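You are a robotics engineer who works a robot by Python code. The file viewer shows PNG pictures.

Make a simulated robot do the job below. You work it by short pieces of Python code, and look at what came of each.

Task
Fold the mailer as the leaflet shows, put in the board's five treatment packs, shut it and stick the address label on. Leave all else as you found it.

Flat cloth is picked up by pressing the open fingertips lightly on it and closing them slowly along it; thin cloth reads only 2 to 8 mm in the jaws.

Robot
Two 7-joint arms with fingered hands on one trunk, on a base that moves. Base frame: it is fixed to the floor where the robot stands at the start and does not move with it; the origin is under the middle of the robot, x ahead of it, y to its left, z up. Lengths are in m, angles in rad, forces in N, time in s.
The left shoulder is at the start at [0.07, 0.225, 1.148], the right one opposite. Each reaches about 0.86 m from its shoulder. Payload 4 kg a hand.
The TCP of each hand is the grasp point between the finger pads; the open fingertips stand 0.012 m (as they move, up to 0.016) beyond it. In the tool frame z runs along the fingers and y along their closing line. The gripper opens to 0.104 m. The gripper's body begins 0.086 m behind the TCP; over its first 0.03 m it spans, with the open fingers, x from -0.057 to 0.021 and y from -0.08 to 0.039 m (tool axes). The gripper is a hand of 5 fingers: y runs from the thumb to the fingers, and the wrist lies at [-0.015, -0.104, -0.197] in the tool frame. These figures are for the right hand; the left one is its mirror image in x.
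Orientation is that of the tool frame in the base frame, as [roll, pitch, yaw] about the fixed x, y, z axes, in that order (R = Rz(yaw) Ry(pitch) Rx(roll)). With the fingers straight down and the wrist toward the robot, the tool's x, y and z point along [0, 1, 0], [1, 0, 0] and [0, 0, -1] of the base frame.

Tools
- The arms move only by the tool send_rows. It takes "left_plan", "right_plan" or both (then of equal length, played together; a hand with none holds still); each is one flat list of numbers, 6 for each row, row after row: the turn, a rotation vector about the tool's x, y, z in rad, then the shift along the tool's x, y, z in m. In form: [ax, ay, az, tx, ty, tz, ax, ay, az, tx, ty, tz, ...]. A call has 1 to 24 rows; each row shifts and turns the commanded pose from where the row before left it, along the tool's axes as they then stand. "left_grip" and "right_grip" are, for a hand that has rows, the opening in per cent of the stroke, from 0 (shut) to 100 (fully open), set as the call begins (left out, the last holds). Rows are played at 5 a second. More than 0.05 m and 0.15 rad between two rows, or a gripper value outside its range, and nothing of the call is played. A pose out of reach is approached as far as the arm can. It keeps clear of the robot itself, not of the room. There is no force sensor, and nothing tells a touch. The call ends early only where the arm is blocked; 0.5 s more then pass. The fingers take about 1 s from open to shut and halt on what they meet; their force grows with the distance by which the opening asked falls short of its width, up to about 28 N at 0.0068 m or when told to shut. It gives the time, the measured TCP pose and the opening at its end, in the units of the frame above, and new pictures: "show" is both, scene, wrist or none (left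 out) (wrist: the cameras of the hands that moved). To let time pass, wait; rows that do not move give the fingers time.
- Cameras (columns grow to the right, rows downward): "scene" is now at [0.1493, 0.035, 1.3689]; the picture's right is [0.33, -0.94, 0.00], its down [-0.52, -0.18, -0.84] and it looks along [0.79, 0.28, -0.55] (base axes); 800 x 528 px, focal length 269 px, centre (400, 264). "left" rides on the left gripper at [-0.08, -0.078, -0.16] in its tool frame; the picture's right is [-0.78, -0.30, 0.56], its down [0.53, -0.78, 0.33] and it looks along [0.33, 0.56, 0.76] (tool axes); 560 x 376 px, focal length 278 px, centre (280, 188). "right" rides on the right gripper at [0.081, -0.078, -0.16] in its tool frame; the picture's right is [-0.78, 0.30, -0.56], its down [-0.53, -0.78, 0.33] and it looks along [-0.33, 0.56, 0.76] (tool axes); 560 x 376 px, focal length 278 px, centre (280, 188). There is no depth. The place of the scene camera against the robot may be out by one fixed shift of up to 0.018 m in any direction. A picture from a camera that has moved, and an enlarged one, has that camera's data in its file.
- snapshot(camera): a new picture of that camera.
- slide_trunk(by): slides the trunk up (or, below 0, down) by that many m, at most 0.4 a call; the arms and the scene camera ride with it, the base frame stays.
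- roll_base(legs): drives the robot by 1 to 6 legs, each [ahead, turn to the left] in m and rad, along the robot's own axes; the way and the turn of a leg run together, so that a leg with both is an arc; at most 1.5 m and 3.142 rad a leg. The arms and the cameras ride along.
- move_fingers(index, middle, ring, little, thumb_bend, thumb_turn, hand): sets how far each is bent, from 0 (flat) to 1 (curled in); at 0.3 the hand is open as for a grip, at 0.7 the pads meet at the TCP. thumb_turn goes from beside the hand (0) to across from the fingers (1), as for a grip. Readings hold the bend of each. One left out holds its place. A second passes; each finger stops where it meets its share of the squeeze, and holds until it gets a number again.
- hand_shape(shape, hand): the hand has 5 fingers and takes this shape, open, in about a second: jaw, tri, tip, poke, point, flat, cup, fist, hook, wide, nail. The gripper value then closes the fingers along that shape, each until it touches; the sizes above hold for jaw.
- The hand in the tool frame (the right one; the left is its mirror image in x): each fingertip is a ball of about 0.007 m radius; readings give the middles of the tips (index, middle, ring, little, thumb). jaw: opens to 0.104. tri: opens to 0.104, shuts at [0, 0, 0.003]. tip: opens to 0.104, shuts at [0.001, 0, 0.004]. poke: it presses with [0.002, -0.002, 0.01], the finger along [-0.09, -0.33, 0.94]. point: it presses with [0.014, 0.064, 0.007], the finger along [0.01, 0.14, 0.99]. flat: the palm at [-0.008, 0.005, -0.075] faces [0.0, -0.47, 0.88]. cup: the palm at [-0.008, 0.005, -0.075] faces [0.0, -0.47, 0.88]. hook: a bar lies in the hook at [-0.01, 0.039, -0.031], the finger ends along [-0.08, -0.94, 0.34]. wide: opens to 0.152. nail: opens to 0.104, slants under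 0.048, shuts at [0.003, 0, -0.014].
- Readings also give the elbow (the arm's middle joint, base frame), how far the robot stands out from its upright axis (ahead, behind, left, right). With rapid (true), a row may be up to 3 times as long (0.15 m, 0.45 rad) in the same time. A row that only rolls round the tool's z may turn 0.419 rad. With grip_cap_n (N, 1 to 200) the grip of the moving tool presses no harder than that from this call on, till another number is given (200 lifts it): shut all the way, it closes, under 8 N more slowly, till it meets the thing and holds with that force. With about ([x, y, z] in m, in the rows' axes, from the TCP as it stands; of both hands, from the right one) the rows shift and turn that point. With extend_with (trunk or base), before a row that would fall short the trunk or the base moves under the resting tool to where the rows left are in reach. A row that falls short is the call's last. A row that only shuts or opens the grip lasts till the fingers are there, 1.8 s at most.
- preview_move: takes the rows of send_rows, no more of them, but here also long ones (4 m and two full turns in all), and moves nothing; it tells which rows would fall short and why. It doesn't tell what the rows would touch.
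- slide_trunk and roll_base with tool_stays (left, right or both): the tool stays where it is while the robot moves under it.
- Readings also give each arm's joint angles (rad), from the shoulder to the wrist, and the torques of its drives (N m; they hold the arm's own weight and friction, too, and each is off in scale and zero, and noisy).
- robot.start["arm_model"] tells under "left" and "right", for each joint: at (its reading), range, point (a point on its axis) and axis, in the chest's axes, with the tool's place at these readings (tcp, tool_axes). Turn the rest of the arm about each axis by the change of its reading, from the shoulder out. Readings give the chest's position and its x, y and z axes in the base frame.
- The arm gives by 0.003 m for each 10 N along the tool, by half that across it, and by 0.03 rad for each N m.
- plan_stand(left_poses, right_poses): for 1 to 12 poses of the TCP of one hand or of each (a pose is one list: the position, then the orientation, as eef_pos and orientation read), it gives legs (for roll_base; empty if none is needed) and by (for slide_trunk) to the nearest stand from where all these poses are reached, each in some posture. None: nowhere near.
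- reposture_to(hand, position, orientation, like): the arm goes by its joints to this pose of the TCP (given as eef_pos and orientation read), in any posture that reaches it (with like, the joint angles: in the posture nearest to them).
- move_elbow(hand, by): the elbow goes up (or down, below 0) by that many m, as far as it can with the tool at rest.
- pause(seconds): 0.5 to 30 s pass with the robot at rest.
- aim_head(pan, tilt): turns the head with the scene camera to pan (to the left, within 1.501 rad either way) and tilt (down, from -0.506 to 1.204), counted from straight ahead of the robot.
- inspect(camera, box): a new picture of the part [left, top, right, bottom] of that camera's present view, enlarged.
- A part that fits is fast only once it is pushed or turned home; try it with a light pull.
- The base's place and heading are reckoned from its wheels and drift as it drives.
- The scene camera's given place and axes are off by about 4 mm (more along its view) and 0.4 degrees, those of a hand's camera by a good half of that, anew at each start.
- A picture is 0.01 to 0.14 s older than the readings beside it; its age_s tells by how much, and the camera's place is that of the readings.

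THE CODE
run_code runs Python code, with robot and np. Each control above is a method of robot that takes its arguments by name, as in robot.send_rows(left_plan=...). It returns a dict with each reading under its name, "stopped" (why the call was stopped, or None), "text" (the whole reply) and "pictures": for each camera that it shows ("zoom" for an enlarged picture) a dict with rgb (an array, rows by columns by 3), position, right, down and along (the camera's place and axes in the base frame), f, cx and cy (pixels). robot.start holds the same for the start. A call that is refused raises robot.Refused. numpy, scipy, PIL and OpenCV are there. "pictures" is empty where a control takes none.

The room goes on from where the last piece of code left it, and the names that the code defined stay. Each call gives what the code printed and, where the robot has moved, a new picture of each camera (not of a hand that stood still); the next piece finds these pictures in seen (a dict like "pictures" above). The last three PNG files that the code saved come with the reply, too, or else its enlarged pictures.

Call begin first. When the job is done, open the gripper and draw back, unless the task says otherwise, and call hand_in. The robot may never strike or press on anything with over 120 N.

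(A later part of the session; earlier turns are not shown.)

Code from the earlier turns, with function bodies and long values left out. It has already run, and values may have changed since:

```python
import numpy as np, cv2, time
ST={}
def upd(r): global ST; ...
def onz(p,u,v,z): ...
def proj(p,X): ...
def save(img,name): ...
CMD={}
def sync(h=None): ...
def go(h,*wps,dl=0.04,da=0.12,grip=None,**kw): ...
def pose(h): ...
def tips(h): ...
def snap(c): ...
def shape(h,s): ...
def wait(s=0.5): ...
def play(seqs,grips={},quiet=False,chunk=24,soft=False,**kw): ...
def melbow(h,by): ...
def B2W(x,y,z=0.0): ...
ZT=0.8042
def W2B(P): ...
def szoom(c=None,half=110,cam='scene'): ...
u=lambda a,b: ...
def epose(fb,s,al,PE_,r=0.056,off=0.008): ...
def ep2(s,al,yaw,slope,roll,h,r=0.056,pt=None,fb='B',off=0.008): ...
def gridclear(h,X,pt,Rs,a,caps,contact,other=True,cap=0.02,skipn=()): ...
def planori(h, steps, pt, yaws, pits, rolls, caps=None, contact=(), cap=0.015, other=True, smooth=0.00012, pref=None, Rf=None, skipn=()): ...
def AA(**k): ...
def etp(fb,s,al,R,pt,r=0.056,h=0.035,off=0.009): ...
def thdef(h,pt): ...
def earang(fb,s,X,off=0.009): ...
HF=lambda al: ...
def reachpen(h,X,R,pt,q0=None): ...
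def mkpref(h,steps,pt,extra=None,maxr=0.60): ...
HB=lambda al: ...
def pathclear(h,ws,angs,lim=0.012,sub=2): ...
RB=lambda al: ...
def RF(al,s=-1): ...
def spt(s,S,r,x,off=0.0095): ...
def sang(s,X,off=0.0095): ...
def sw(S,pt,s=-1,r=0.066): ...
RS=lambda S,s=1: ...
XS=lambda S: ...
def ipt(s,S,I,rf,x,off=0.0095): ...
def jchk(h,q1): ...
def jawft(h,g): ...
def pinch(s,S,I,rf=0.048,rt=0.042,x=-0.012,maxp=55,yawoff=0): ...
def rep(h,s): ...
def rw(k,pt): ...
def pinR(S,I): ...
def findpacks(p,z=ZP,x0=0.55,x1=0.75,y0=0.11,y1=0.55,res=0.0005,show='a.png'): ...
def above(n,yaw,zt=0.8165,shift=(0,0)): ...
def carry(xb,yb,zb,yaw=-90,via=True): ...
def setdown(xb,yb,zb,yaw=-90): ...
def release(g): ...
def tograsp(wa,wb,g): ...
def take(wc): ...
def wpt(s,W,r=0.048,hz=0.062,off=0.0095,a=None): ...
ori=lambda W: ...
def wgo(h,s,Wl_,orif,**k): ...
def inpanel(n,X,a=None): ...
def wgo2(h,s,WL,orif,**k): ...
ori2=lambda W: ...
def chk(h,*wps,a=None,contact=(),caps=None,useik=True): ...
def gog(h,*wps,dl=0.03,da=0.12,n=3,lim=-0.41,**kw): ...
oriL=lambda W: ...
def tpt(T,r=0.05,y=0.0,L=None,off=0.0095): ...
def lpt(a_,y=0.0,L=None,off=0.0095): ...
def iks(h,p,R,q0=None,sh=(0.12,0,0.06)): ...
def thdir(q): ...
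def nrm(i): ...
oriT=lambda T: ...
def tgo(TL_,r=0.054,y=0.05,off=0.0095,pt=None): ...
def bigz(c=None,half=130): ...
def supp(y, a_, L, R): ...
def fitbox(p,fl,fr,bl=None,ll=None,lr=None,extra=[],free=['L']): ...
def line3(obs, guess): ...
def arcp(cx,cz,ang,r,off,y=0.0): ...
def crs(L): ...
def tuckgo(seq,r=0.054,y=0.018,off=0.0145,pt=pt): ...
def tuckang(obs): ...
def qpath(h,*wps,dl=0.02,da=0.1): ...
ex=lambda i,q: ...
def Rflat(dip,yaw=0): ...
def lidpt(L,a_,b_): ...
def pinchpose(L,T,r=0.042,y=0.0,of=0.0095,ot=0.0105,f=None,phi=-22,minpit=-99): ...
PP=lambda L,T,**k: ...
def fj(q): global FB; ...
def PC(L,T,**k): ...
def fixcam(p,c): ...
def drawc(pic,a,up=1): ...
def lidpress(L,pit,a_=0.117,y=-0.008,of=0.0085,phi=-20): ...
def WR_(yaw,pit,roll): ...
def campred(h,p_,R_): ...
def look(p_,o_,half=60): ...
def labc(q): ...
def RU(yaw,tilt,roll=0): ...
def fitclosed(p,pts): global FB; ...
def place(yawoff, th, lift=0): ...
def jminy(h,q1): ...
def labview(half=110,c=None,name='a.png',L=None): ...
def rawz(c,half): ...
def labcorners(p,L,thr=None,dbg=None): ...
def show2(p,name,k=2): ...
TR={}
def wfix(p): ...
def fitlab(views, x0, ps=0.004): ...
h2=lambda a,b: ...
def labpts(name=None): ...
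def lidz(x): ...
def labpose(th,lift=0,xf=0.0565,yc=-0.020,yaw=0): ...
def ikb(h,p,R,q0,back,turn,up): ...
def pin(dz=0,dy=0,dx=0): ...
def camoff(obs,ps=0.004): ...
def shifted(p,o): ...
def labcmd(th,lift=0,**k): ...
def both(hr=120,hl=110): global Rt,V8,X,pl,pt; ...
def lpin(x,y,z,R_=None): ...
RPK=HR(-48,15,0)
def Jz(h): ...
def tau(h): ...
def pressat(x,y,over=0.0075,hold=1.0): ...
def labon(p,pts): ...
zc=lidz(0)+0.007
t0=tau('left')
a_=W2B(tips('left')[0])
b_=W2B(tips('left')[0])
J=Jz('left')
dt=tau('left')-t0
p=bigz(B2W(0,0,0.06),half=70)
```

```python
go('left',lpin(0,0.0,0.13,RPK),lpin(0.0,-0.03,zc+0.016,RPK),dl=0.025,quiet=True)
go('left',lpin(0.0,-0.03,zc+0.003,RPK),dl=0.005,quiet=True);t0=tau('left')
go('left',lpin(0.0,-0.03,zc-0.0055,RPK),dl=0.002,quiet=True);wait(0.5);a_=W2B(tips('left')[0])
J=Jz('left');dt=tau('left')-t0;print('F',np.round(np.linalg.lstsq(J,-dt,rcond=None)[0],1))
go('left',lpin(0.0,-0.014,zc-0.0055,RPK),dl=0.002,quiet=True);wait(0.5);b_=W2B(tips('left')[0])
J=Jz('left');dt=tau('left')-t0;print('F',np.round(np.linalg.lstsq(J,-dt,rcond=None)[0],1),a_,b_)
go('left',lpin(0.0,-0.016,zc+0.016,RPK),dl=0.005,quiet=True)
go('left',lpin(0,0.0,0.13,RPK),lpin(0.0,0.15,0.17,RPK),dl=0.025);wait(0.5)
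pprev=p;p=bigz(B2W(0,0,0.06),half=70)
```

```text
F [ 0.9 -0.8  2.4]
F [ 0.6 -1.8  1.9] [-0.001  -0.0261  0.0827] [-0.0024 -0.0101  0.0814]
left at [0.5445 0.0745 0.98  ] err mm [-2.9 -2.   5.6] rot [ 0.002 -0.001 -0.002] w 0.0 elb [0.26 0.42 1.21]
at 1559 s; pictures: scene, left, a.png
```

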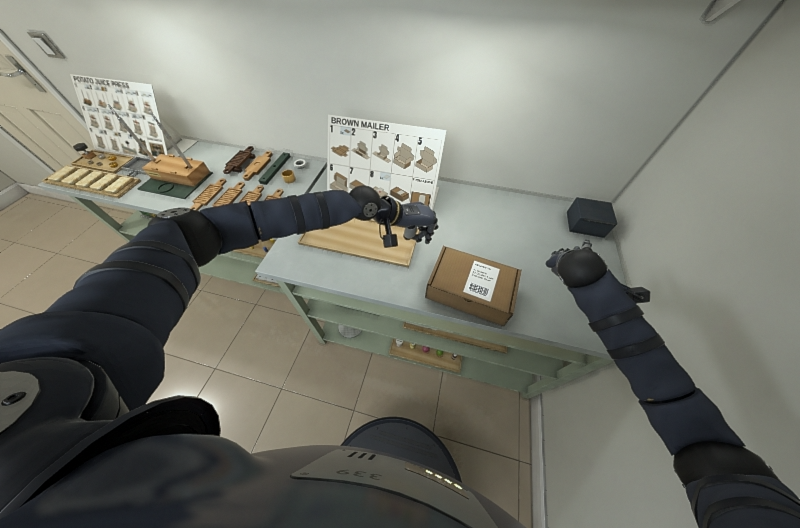

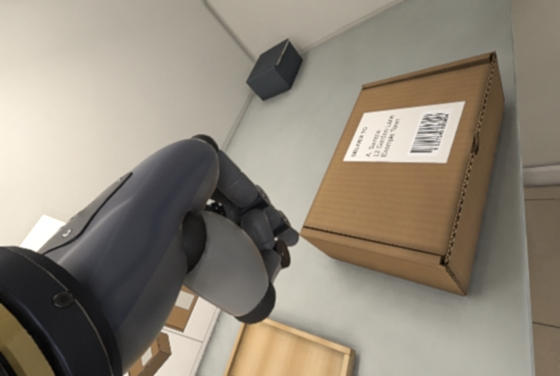

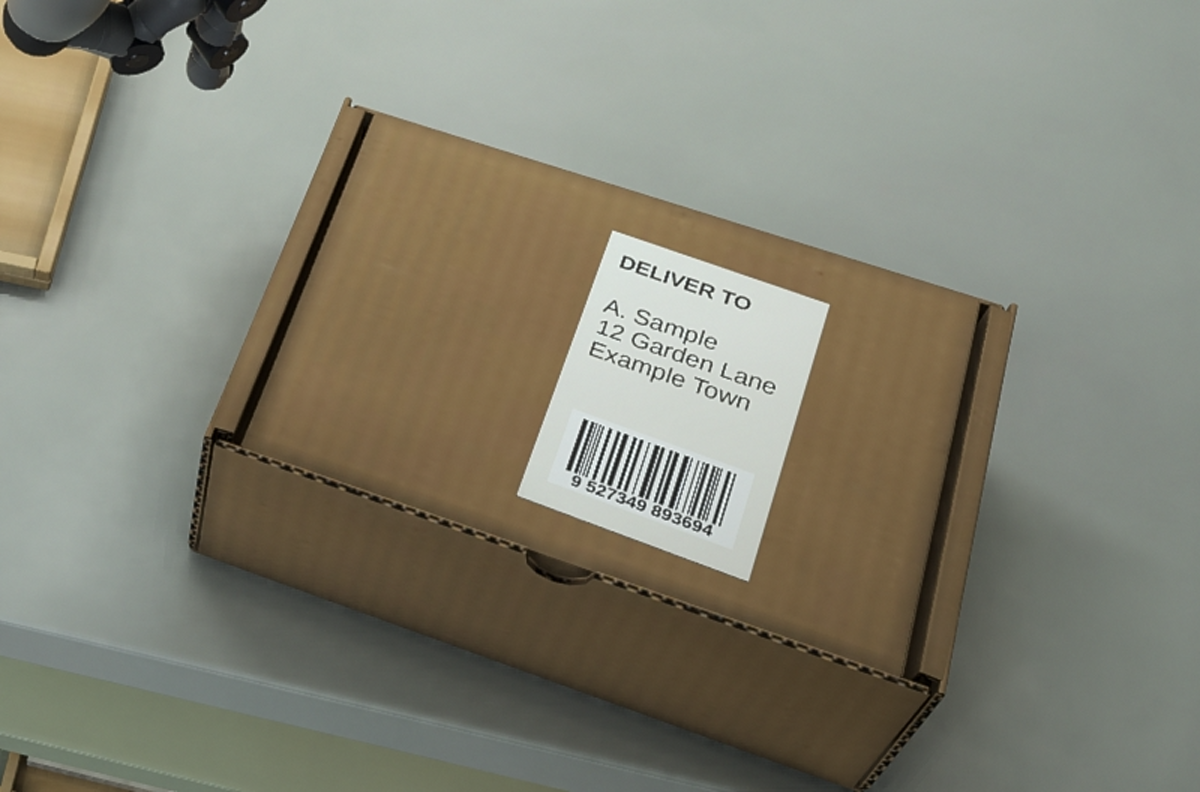

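```python
go('left',(np.array([0.47,0.17,1.06]),RPK),dl=0.03)
shape('left','jaw');shape('right','jaw')
play({'left':[CMD['left']]*3,'right':[CMD['right']]*3},{'left':100,'right':100},grip_cap_n=200)
wait(8)
p=bigz(B2W(0,0,0.06),half=70)
p2=szoom(np.array([0.9,-0.46,0.85]),half=45);im=p2['rgb'].copy()
for k in ('dispFR','dispBotL','barR_top','barL_back'):
    cv2.circle(im,tuple(int(round(x)) for x in proj(p2,TR[k]+[-0.002,0.003,0])),4,(255,0,0),1)
save(im,'b.png')
s0=robot.start['pictures']['scene']['rgb'];save(cv2.resize(s0,None,fx=1.6,fy=1.6,interpolation=cv2.INTER_CUBIC),'c.png')
```

```text
left at [0.4685 0.1688 1.066 ] err mm [-1.5 -1.2  6. ] rot [ 0.004  0.    -0.   ] w 0.0 elb [0.18 0.52 1.26]
left at [0.4682 0.1691 1.0661] err mm [-1.8 -0.9  6.1] rot [ 0.004  0.    -0.   ] w 0.0971 elb [0.18 0.52 1.26]
right at [ 0.58   -0.3004  1.0211] err mm [ 0.  -0.4  1.1] rot [-0.001 -0.002 -0.005] w 0.0966 elb [ 0.15 -0.38  1.09]
at 1575 s; pictures: scene, right, left, a.png, b.png, c.png
```

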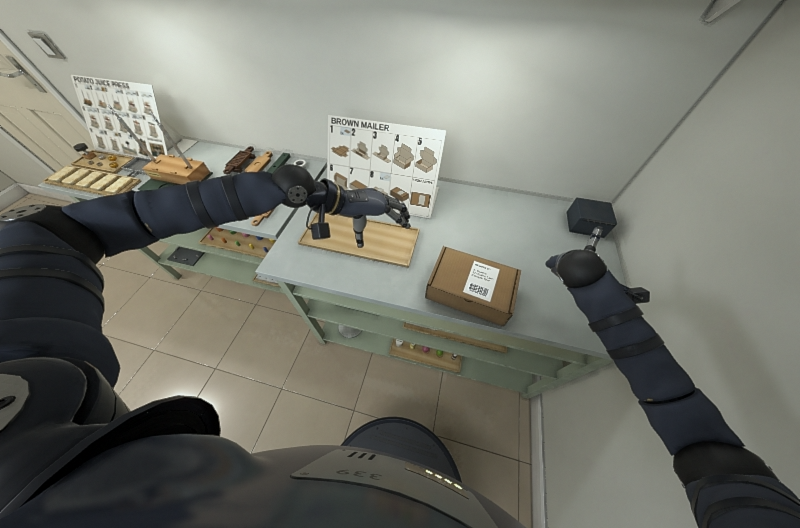

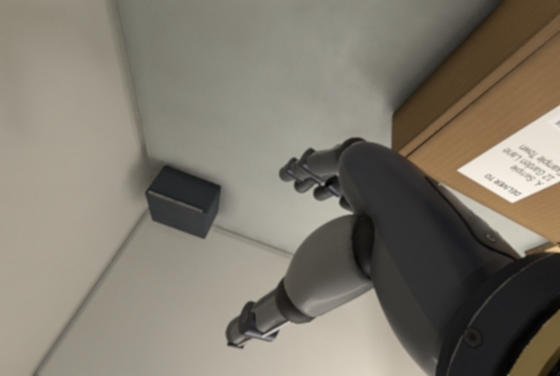

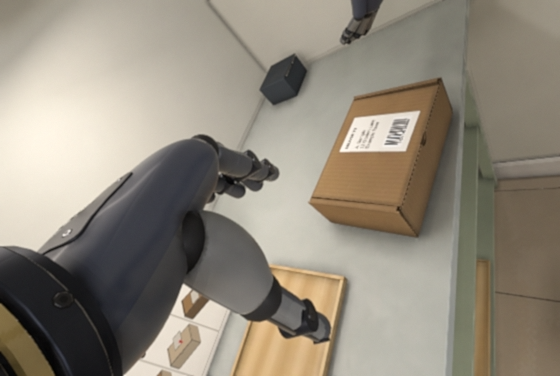

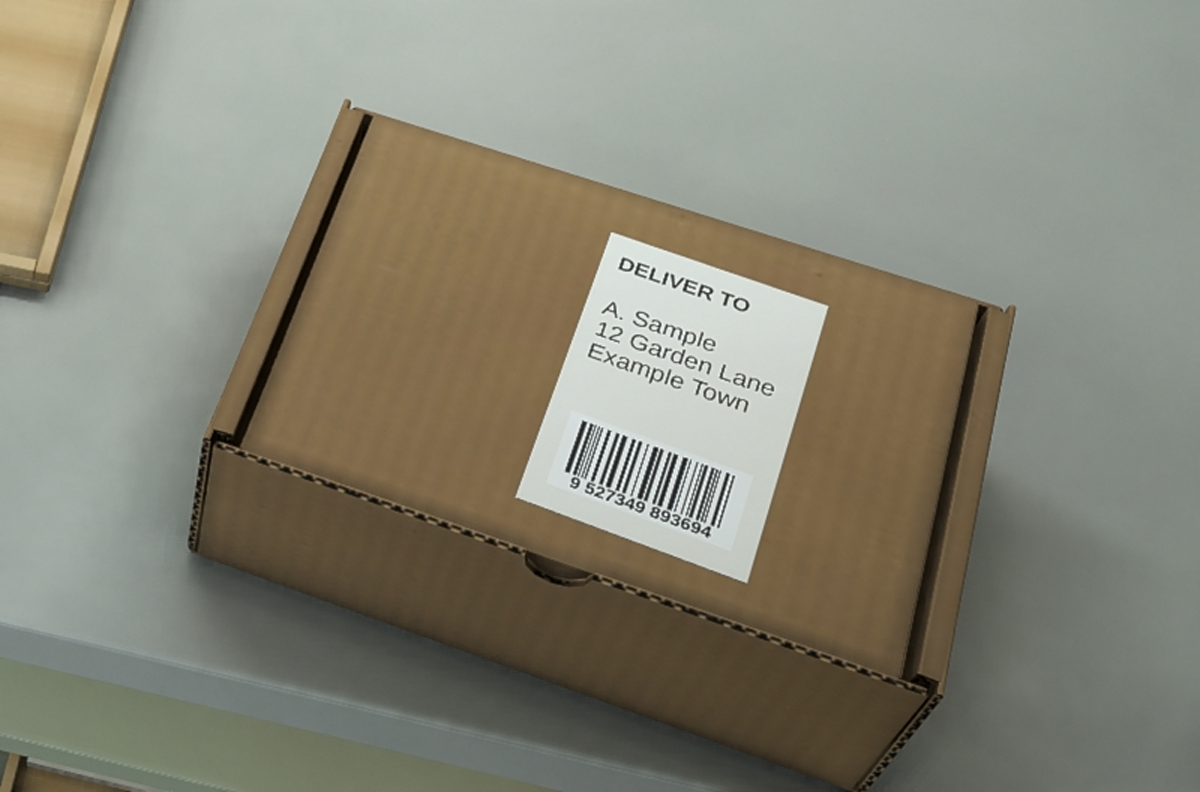

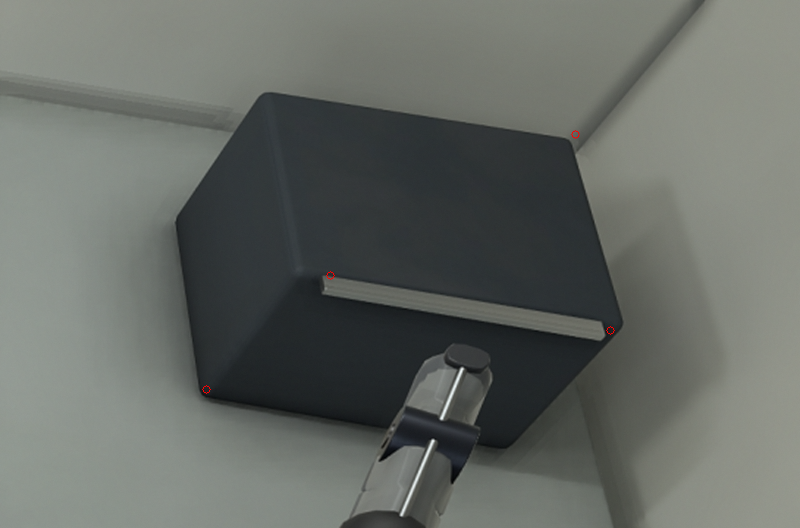

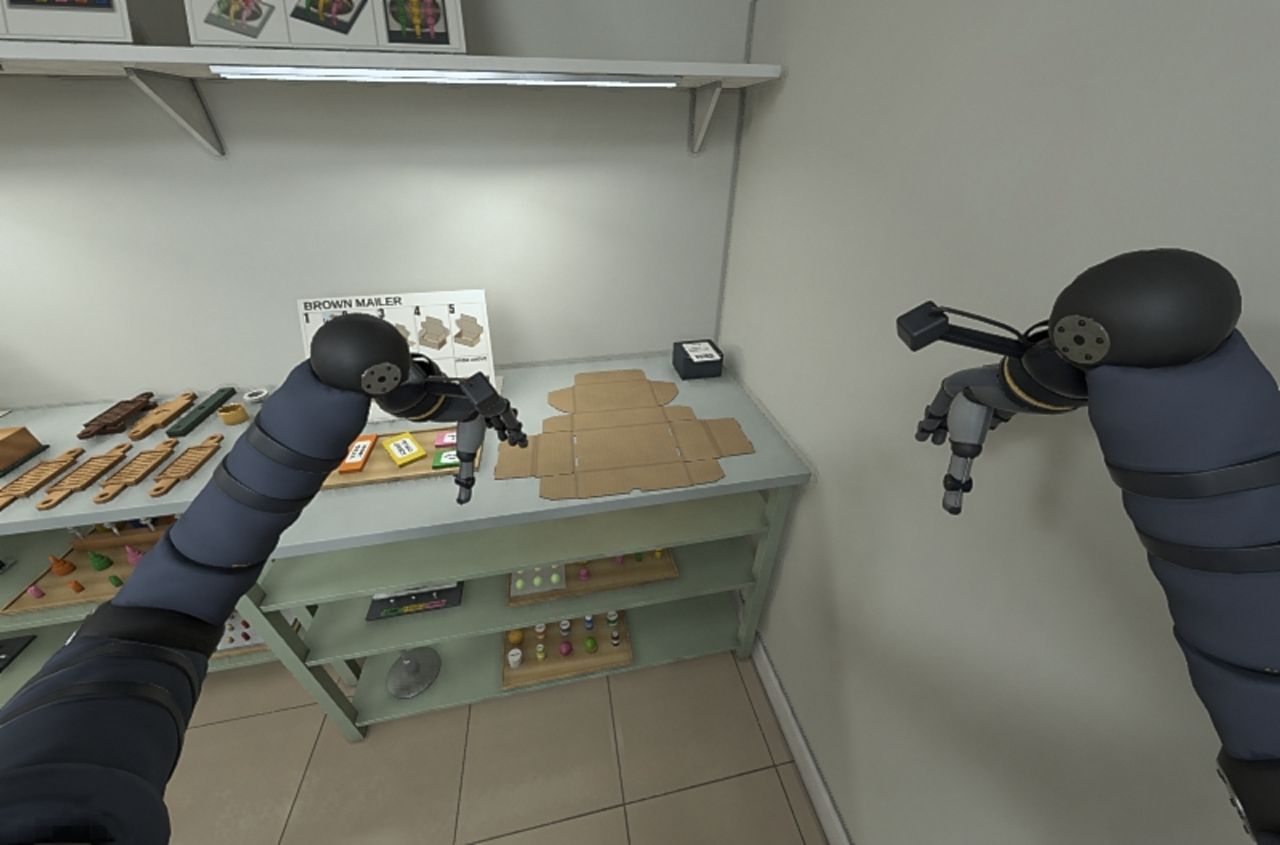

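```python
melbow('left',-0.12)
r=upd(robot.roll_base(legs=[[-0.22,0.0]]));sync()
r=upd(robot.aim_head(pan=0.1,tilt=0.62));wait(2)
p=snap('scene');save(cv2.resize(p['rgb'],None,fx=1.6,fy=1.6,interpolation=cv2.INTER_CUBIC),'b.png')
p=bigz(B2W(0,0,0.05),half=55)
print(pose('left')[0],pose('right')[0],ST['left_gripper_width'],ST['right_gripper_width'])
```

```text
left elbow [0.1518 0.4785 1.1479] [0.604, 0.803, -0.613, 1.885, 1.293, -1.002, -0.342] {}
[0.2506 0.167  1.0651] [ 0.3625 -0.3026  1.0213] 0.0971 0.0966
at 1587 s; pictures: scene, right, left, b.png, a.png
```

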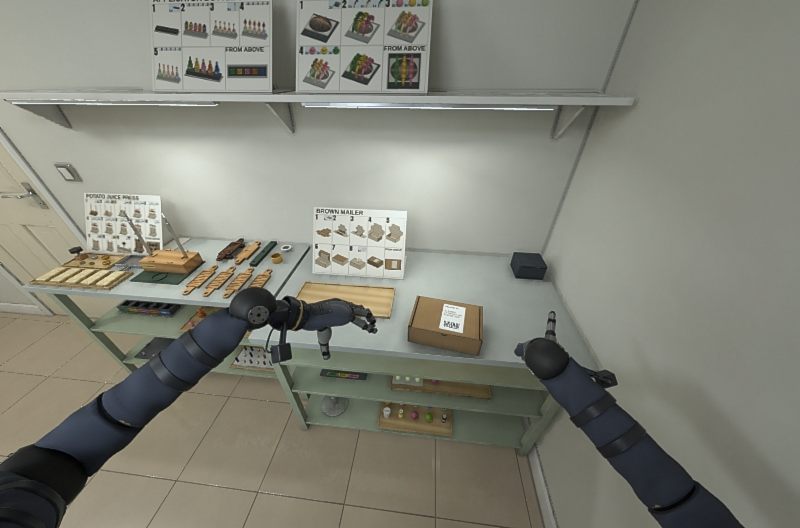

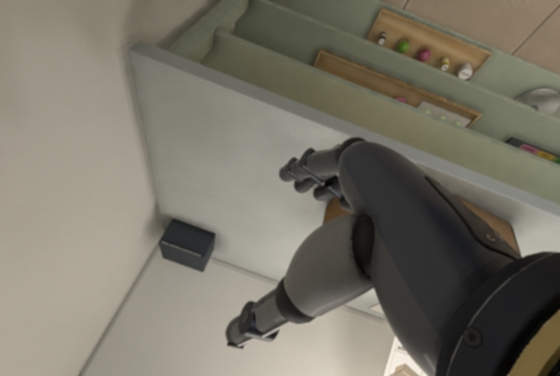

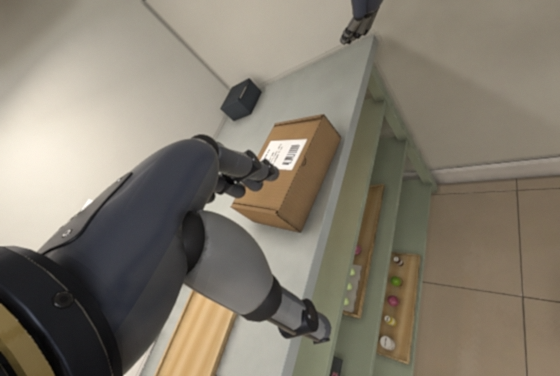

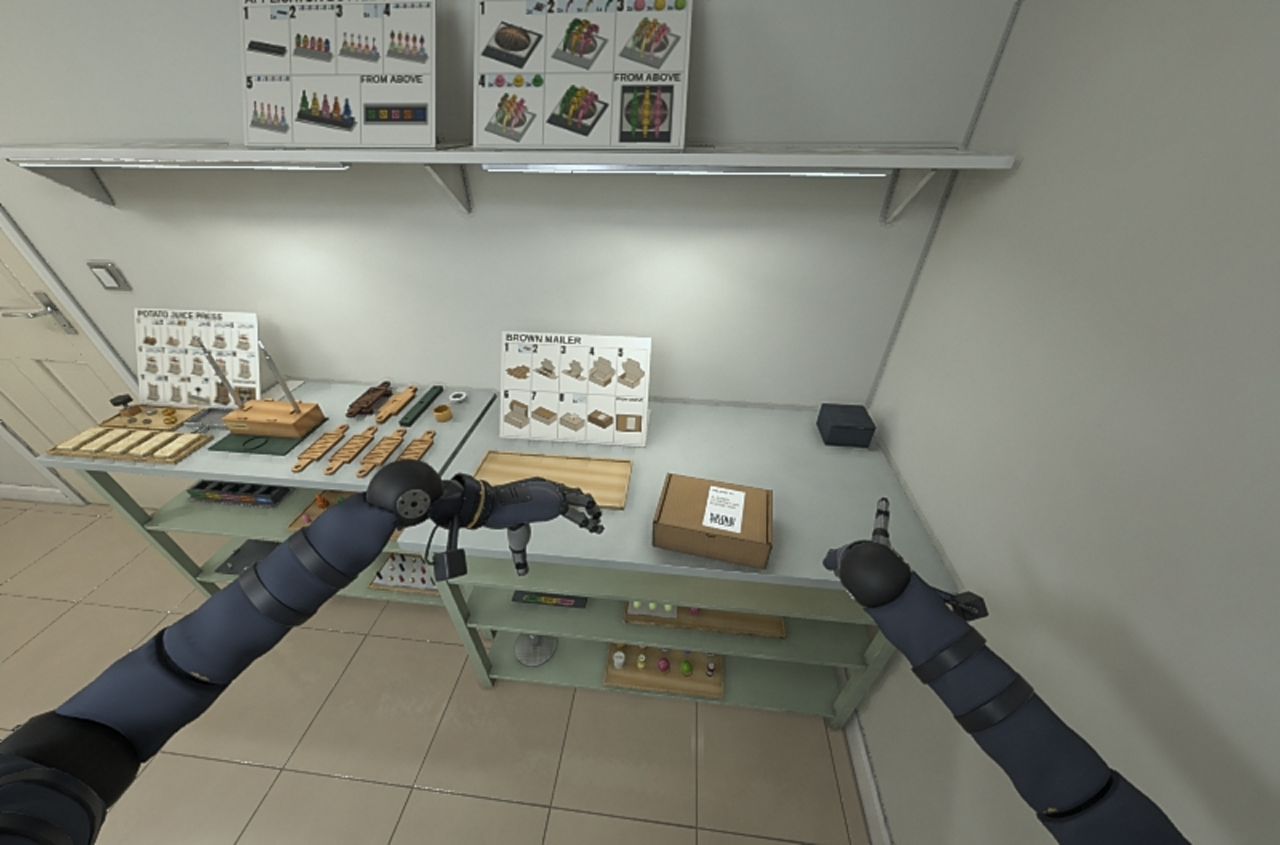

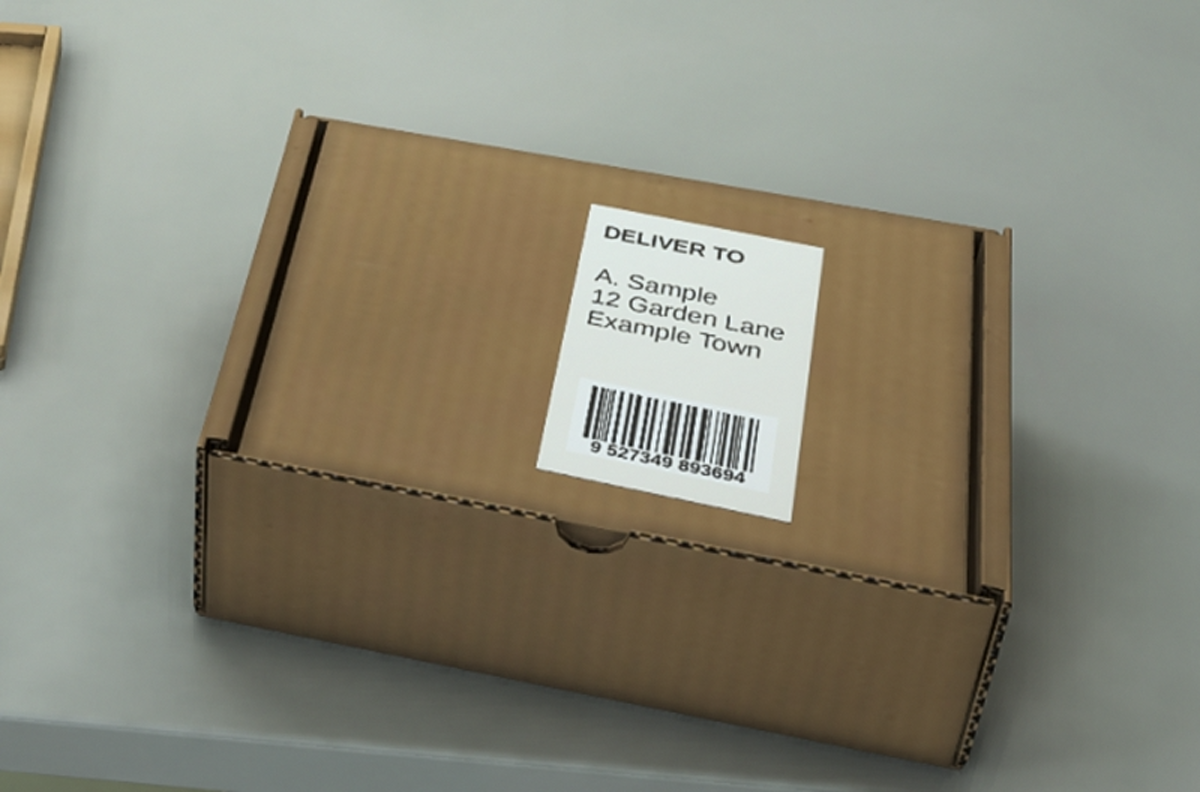

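Request:
hand_in()

```text
Handed in.
```

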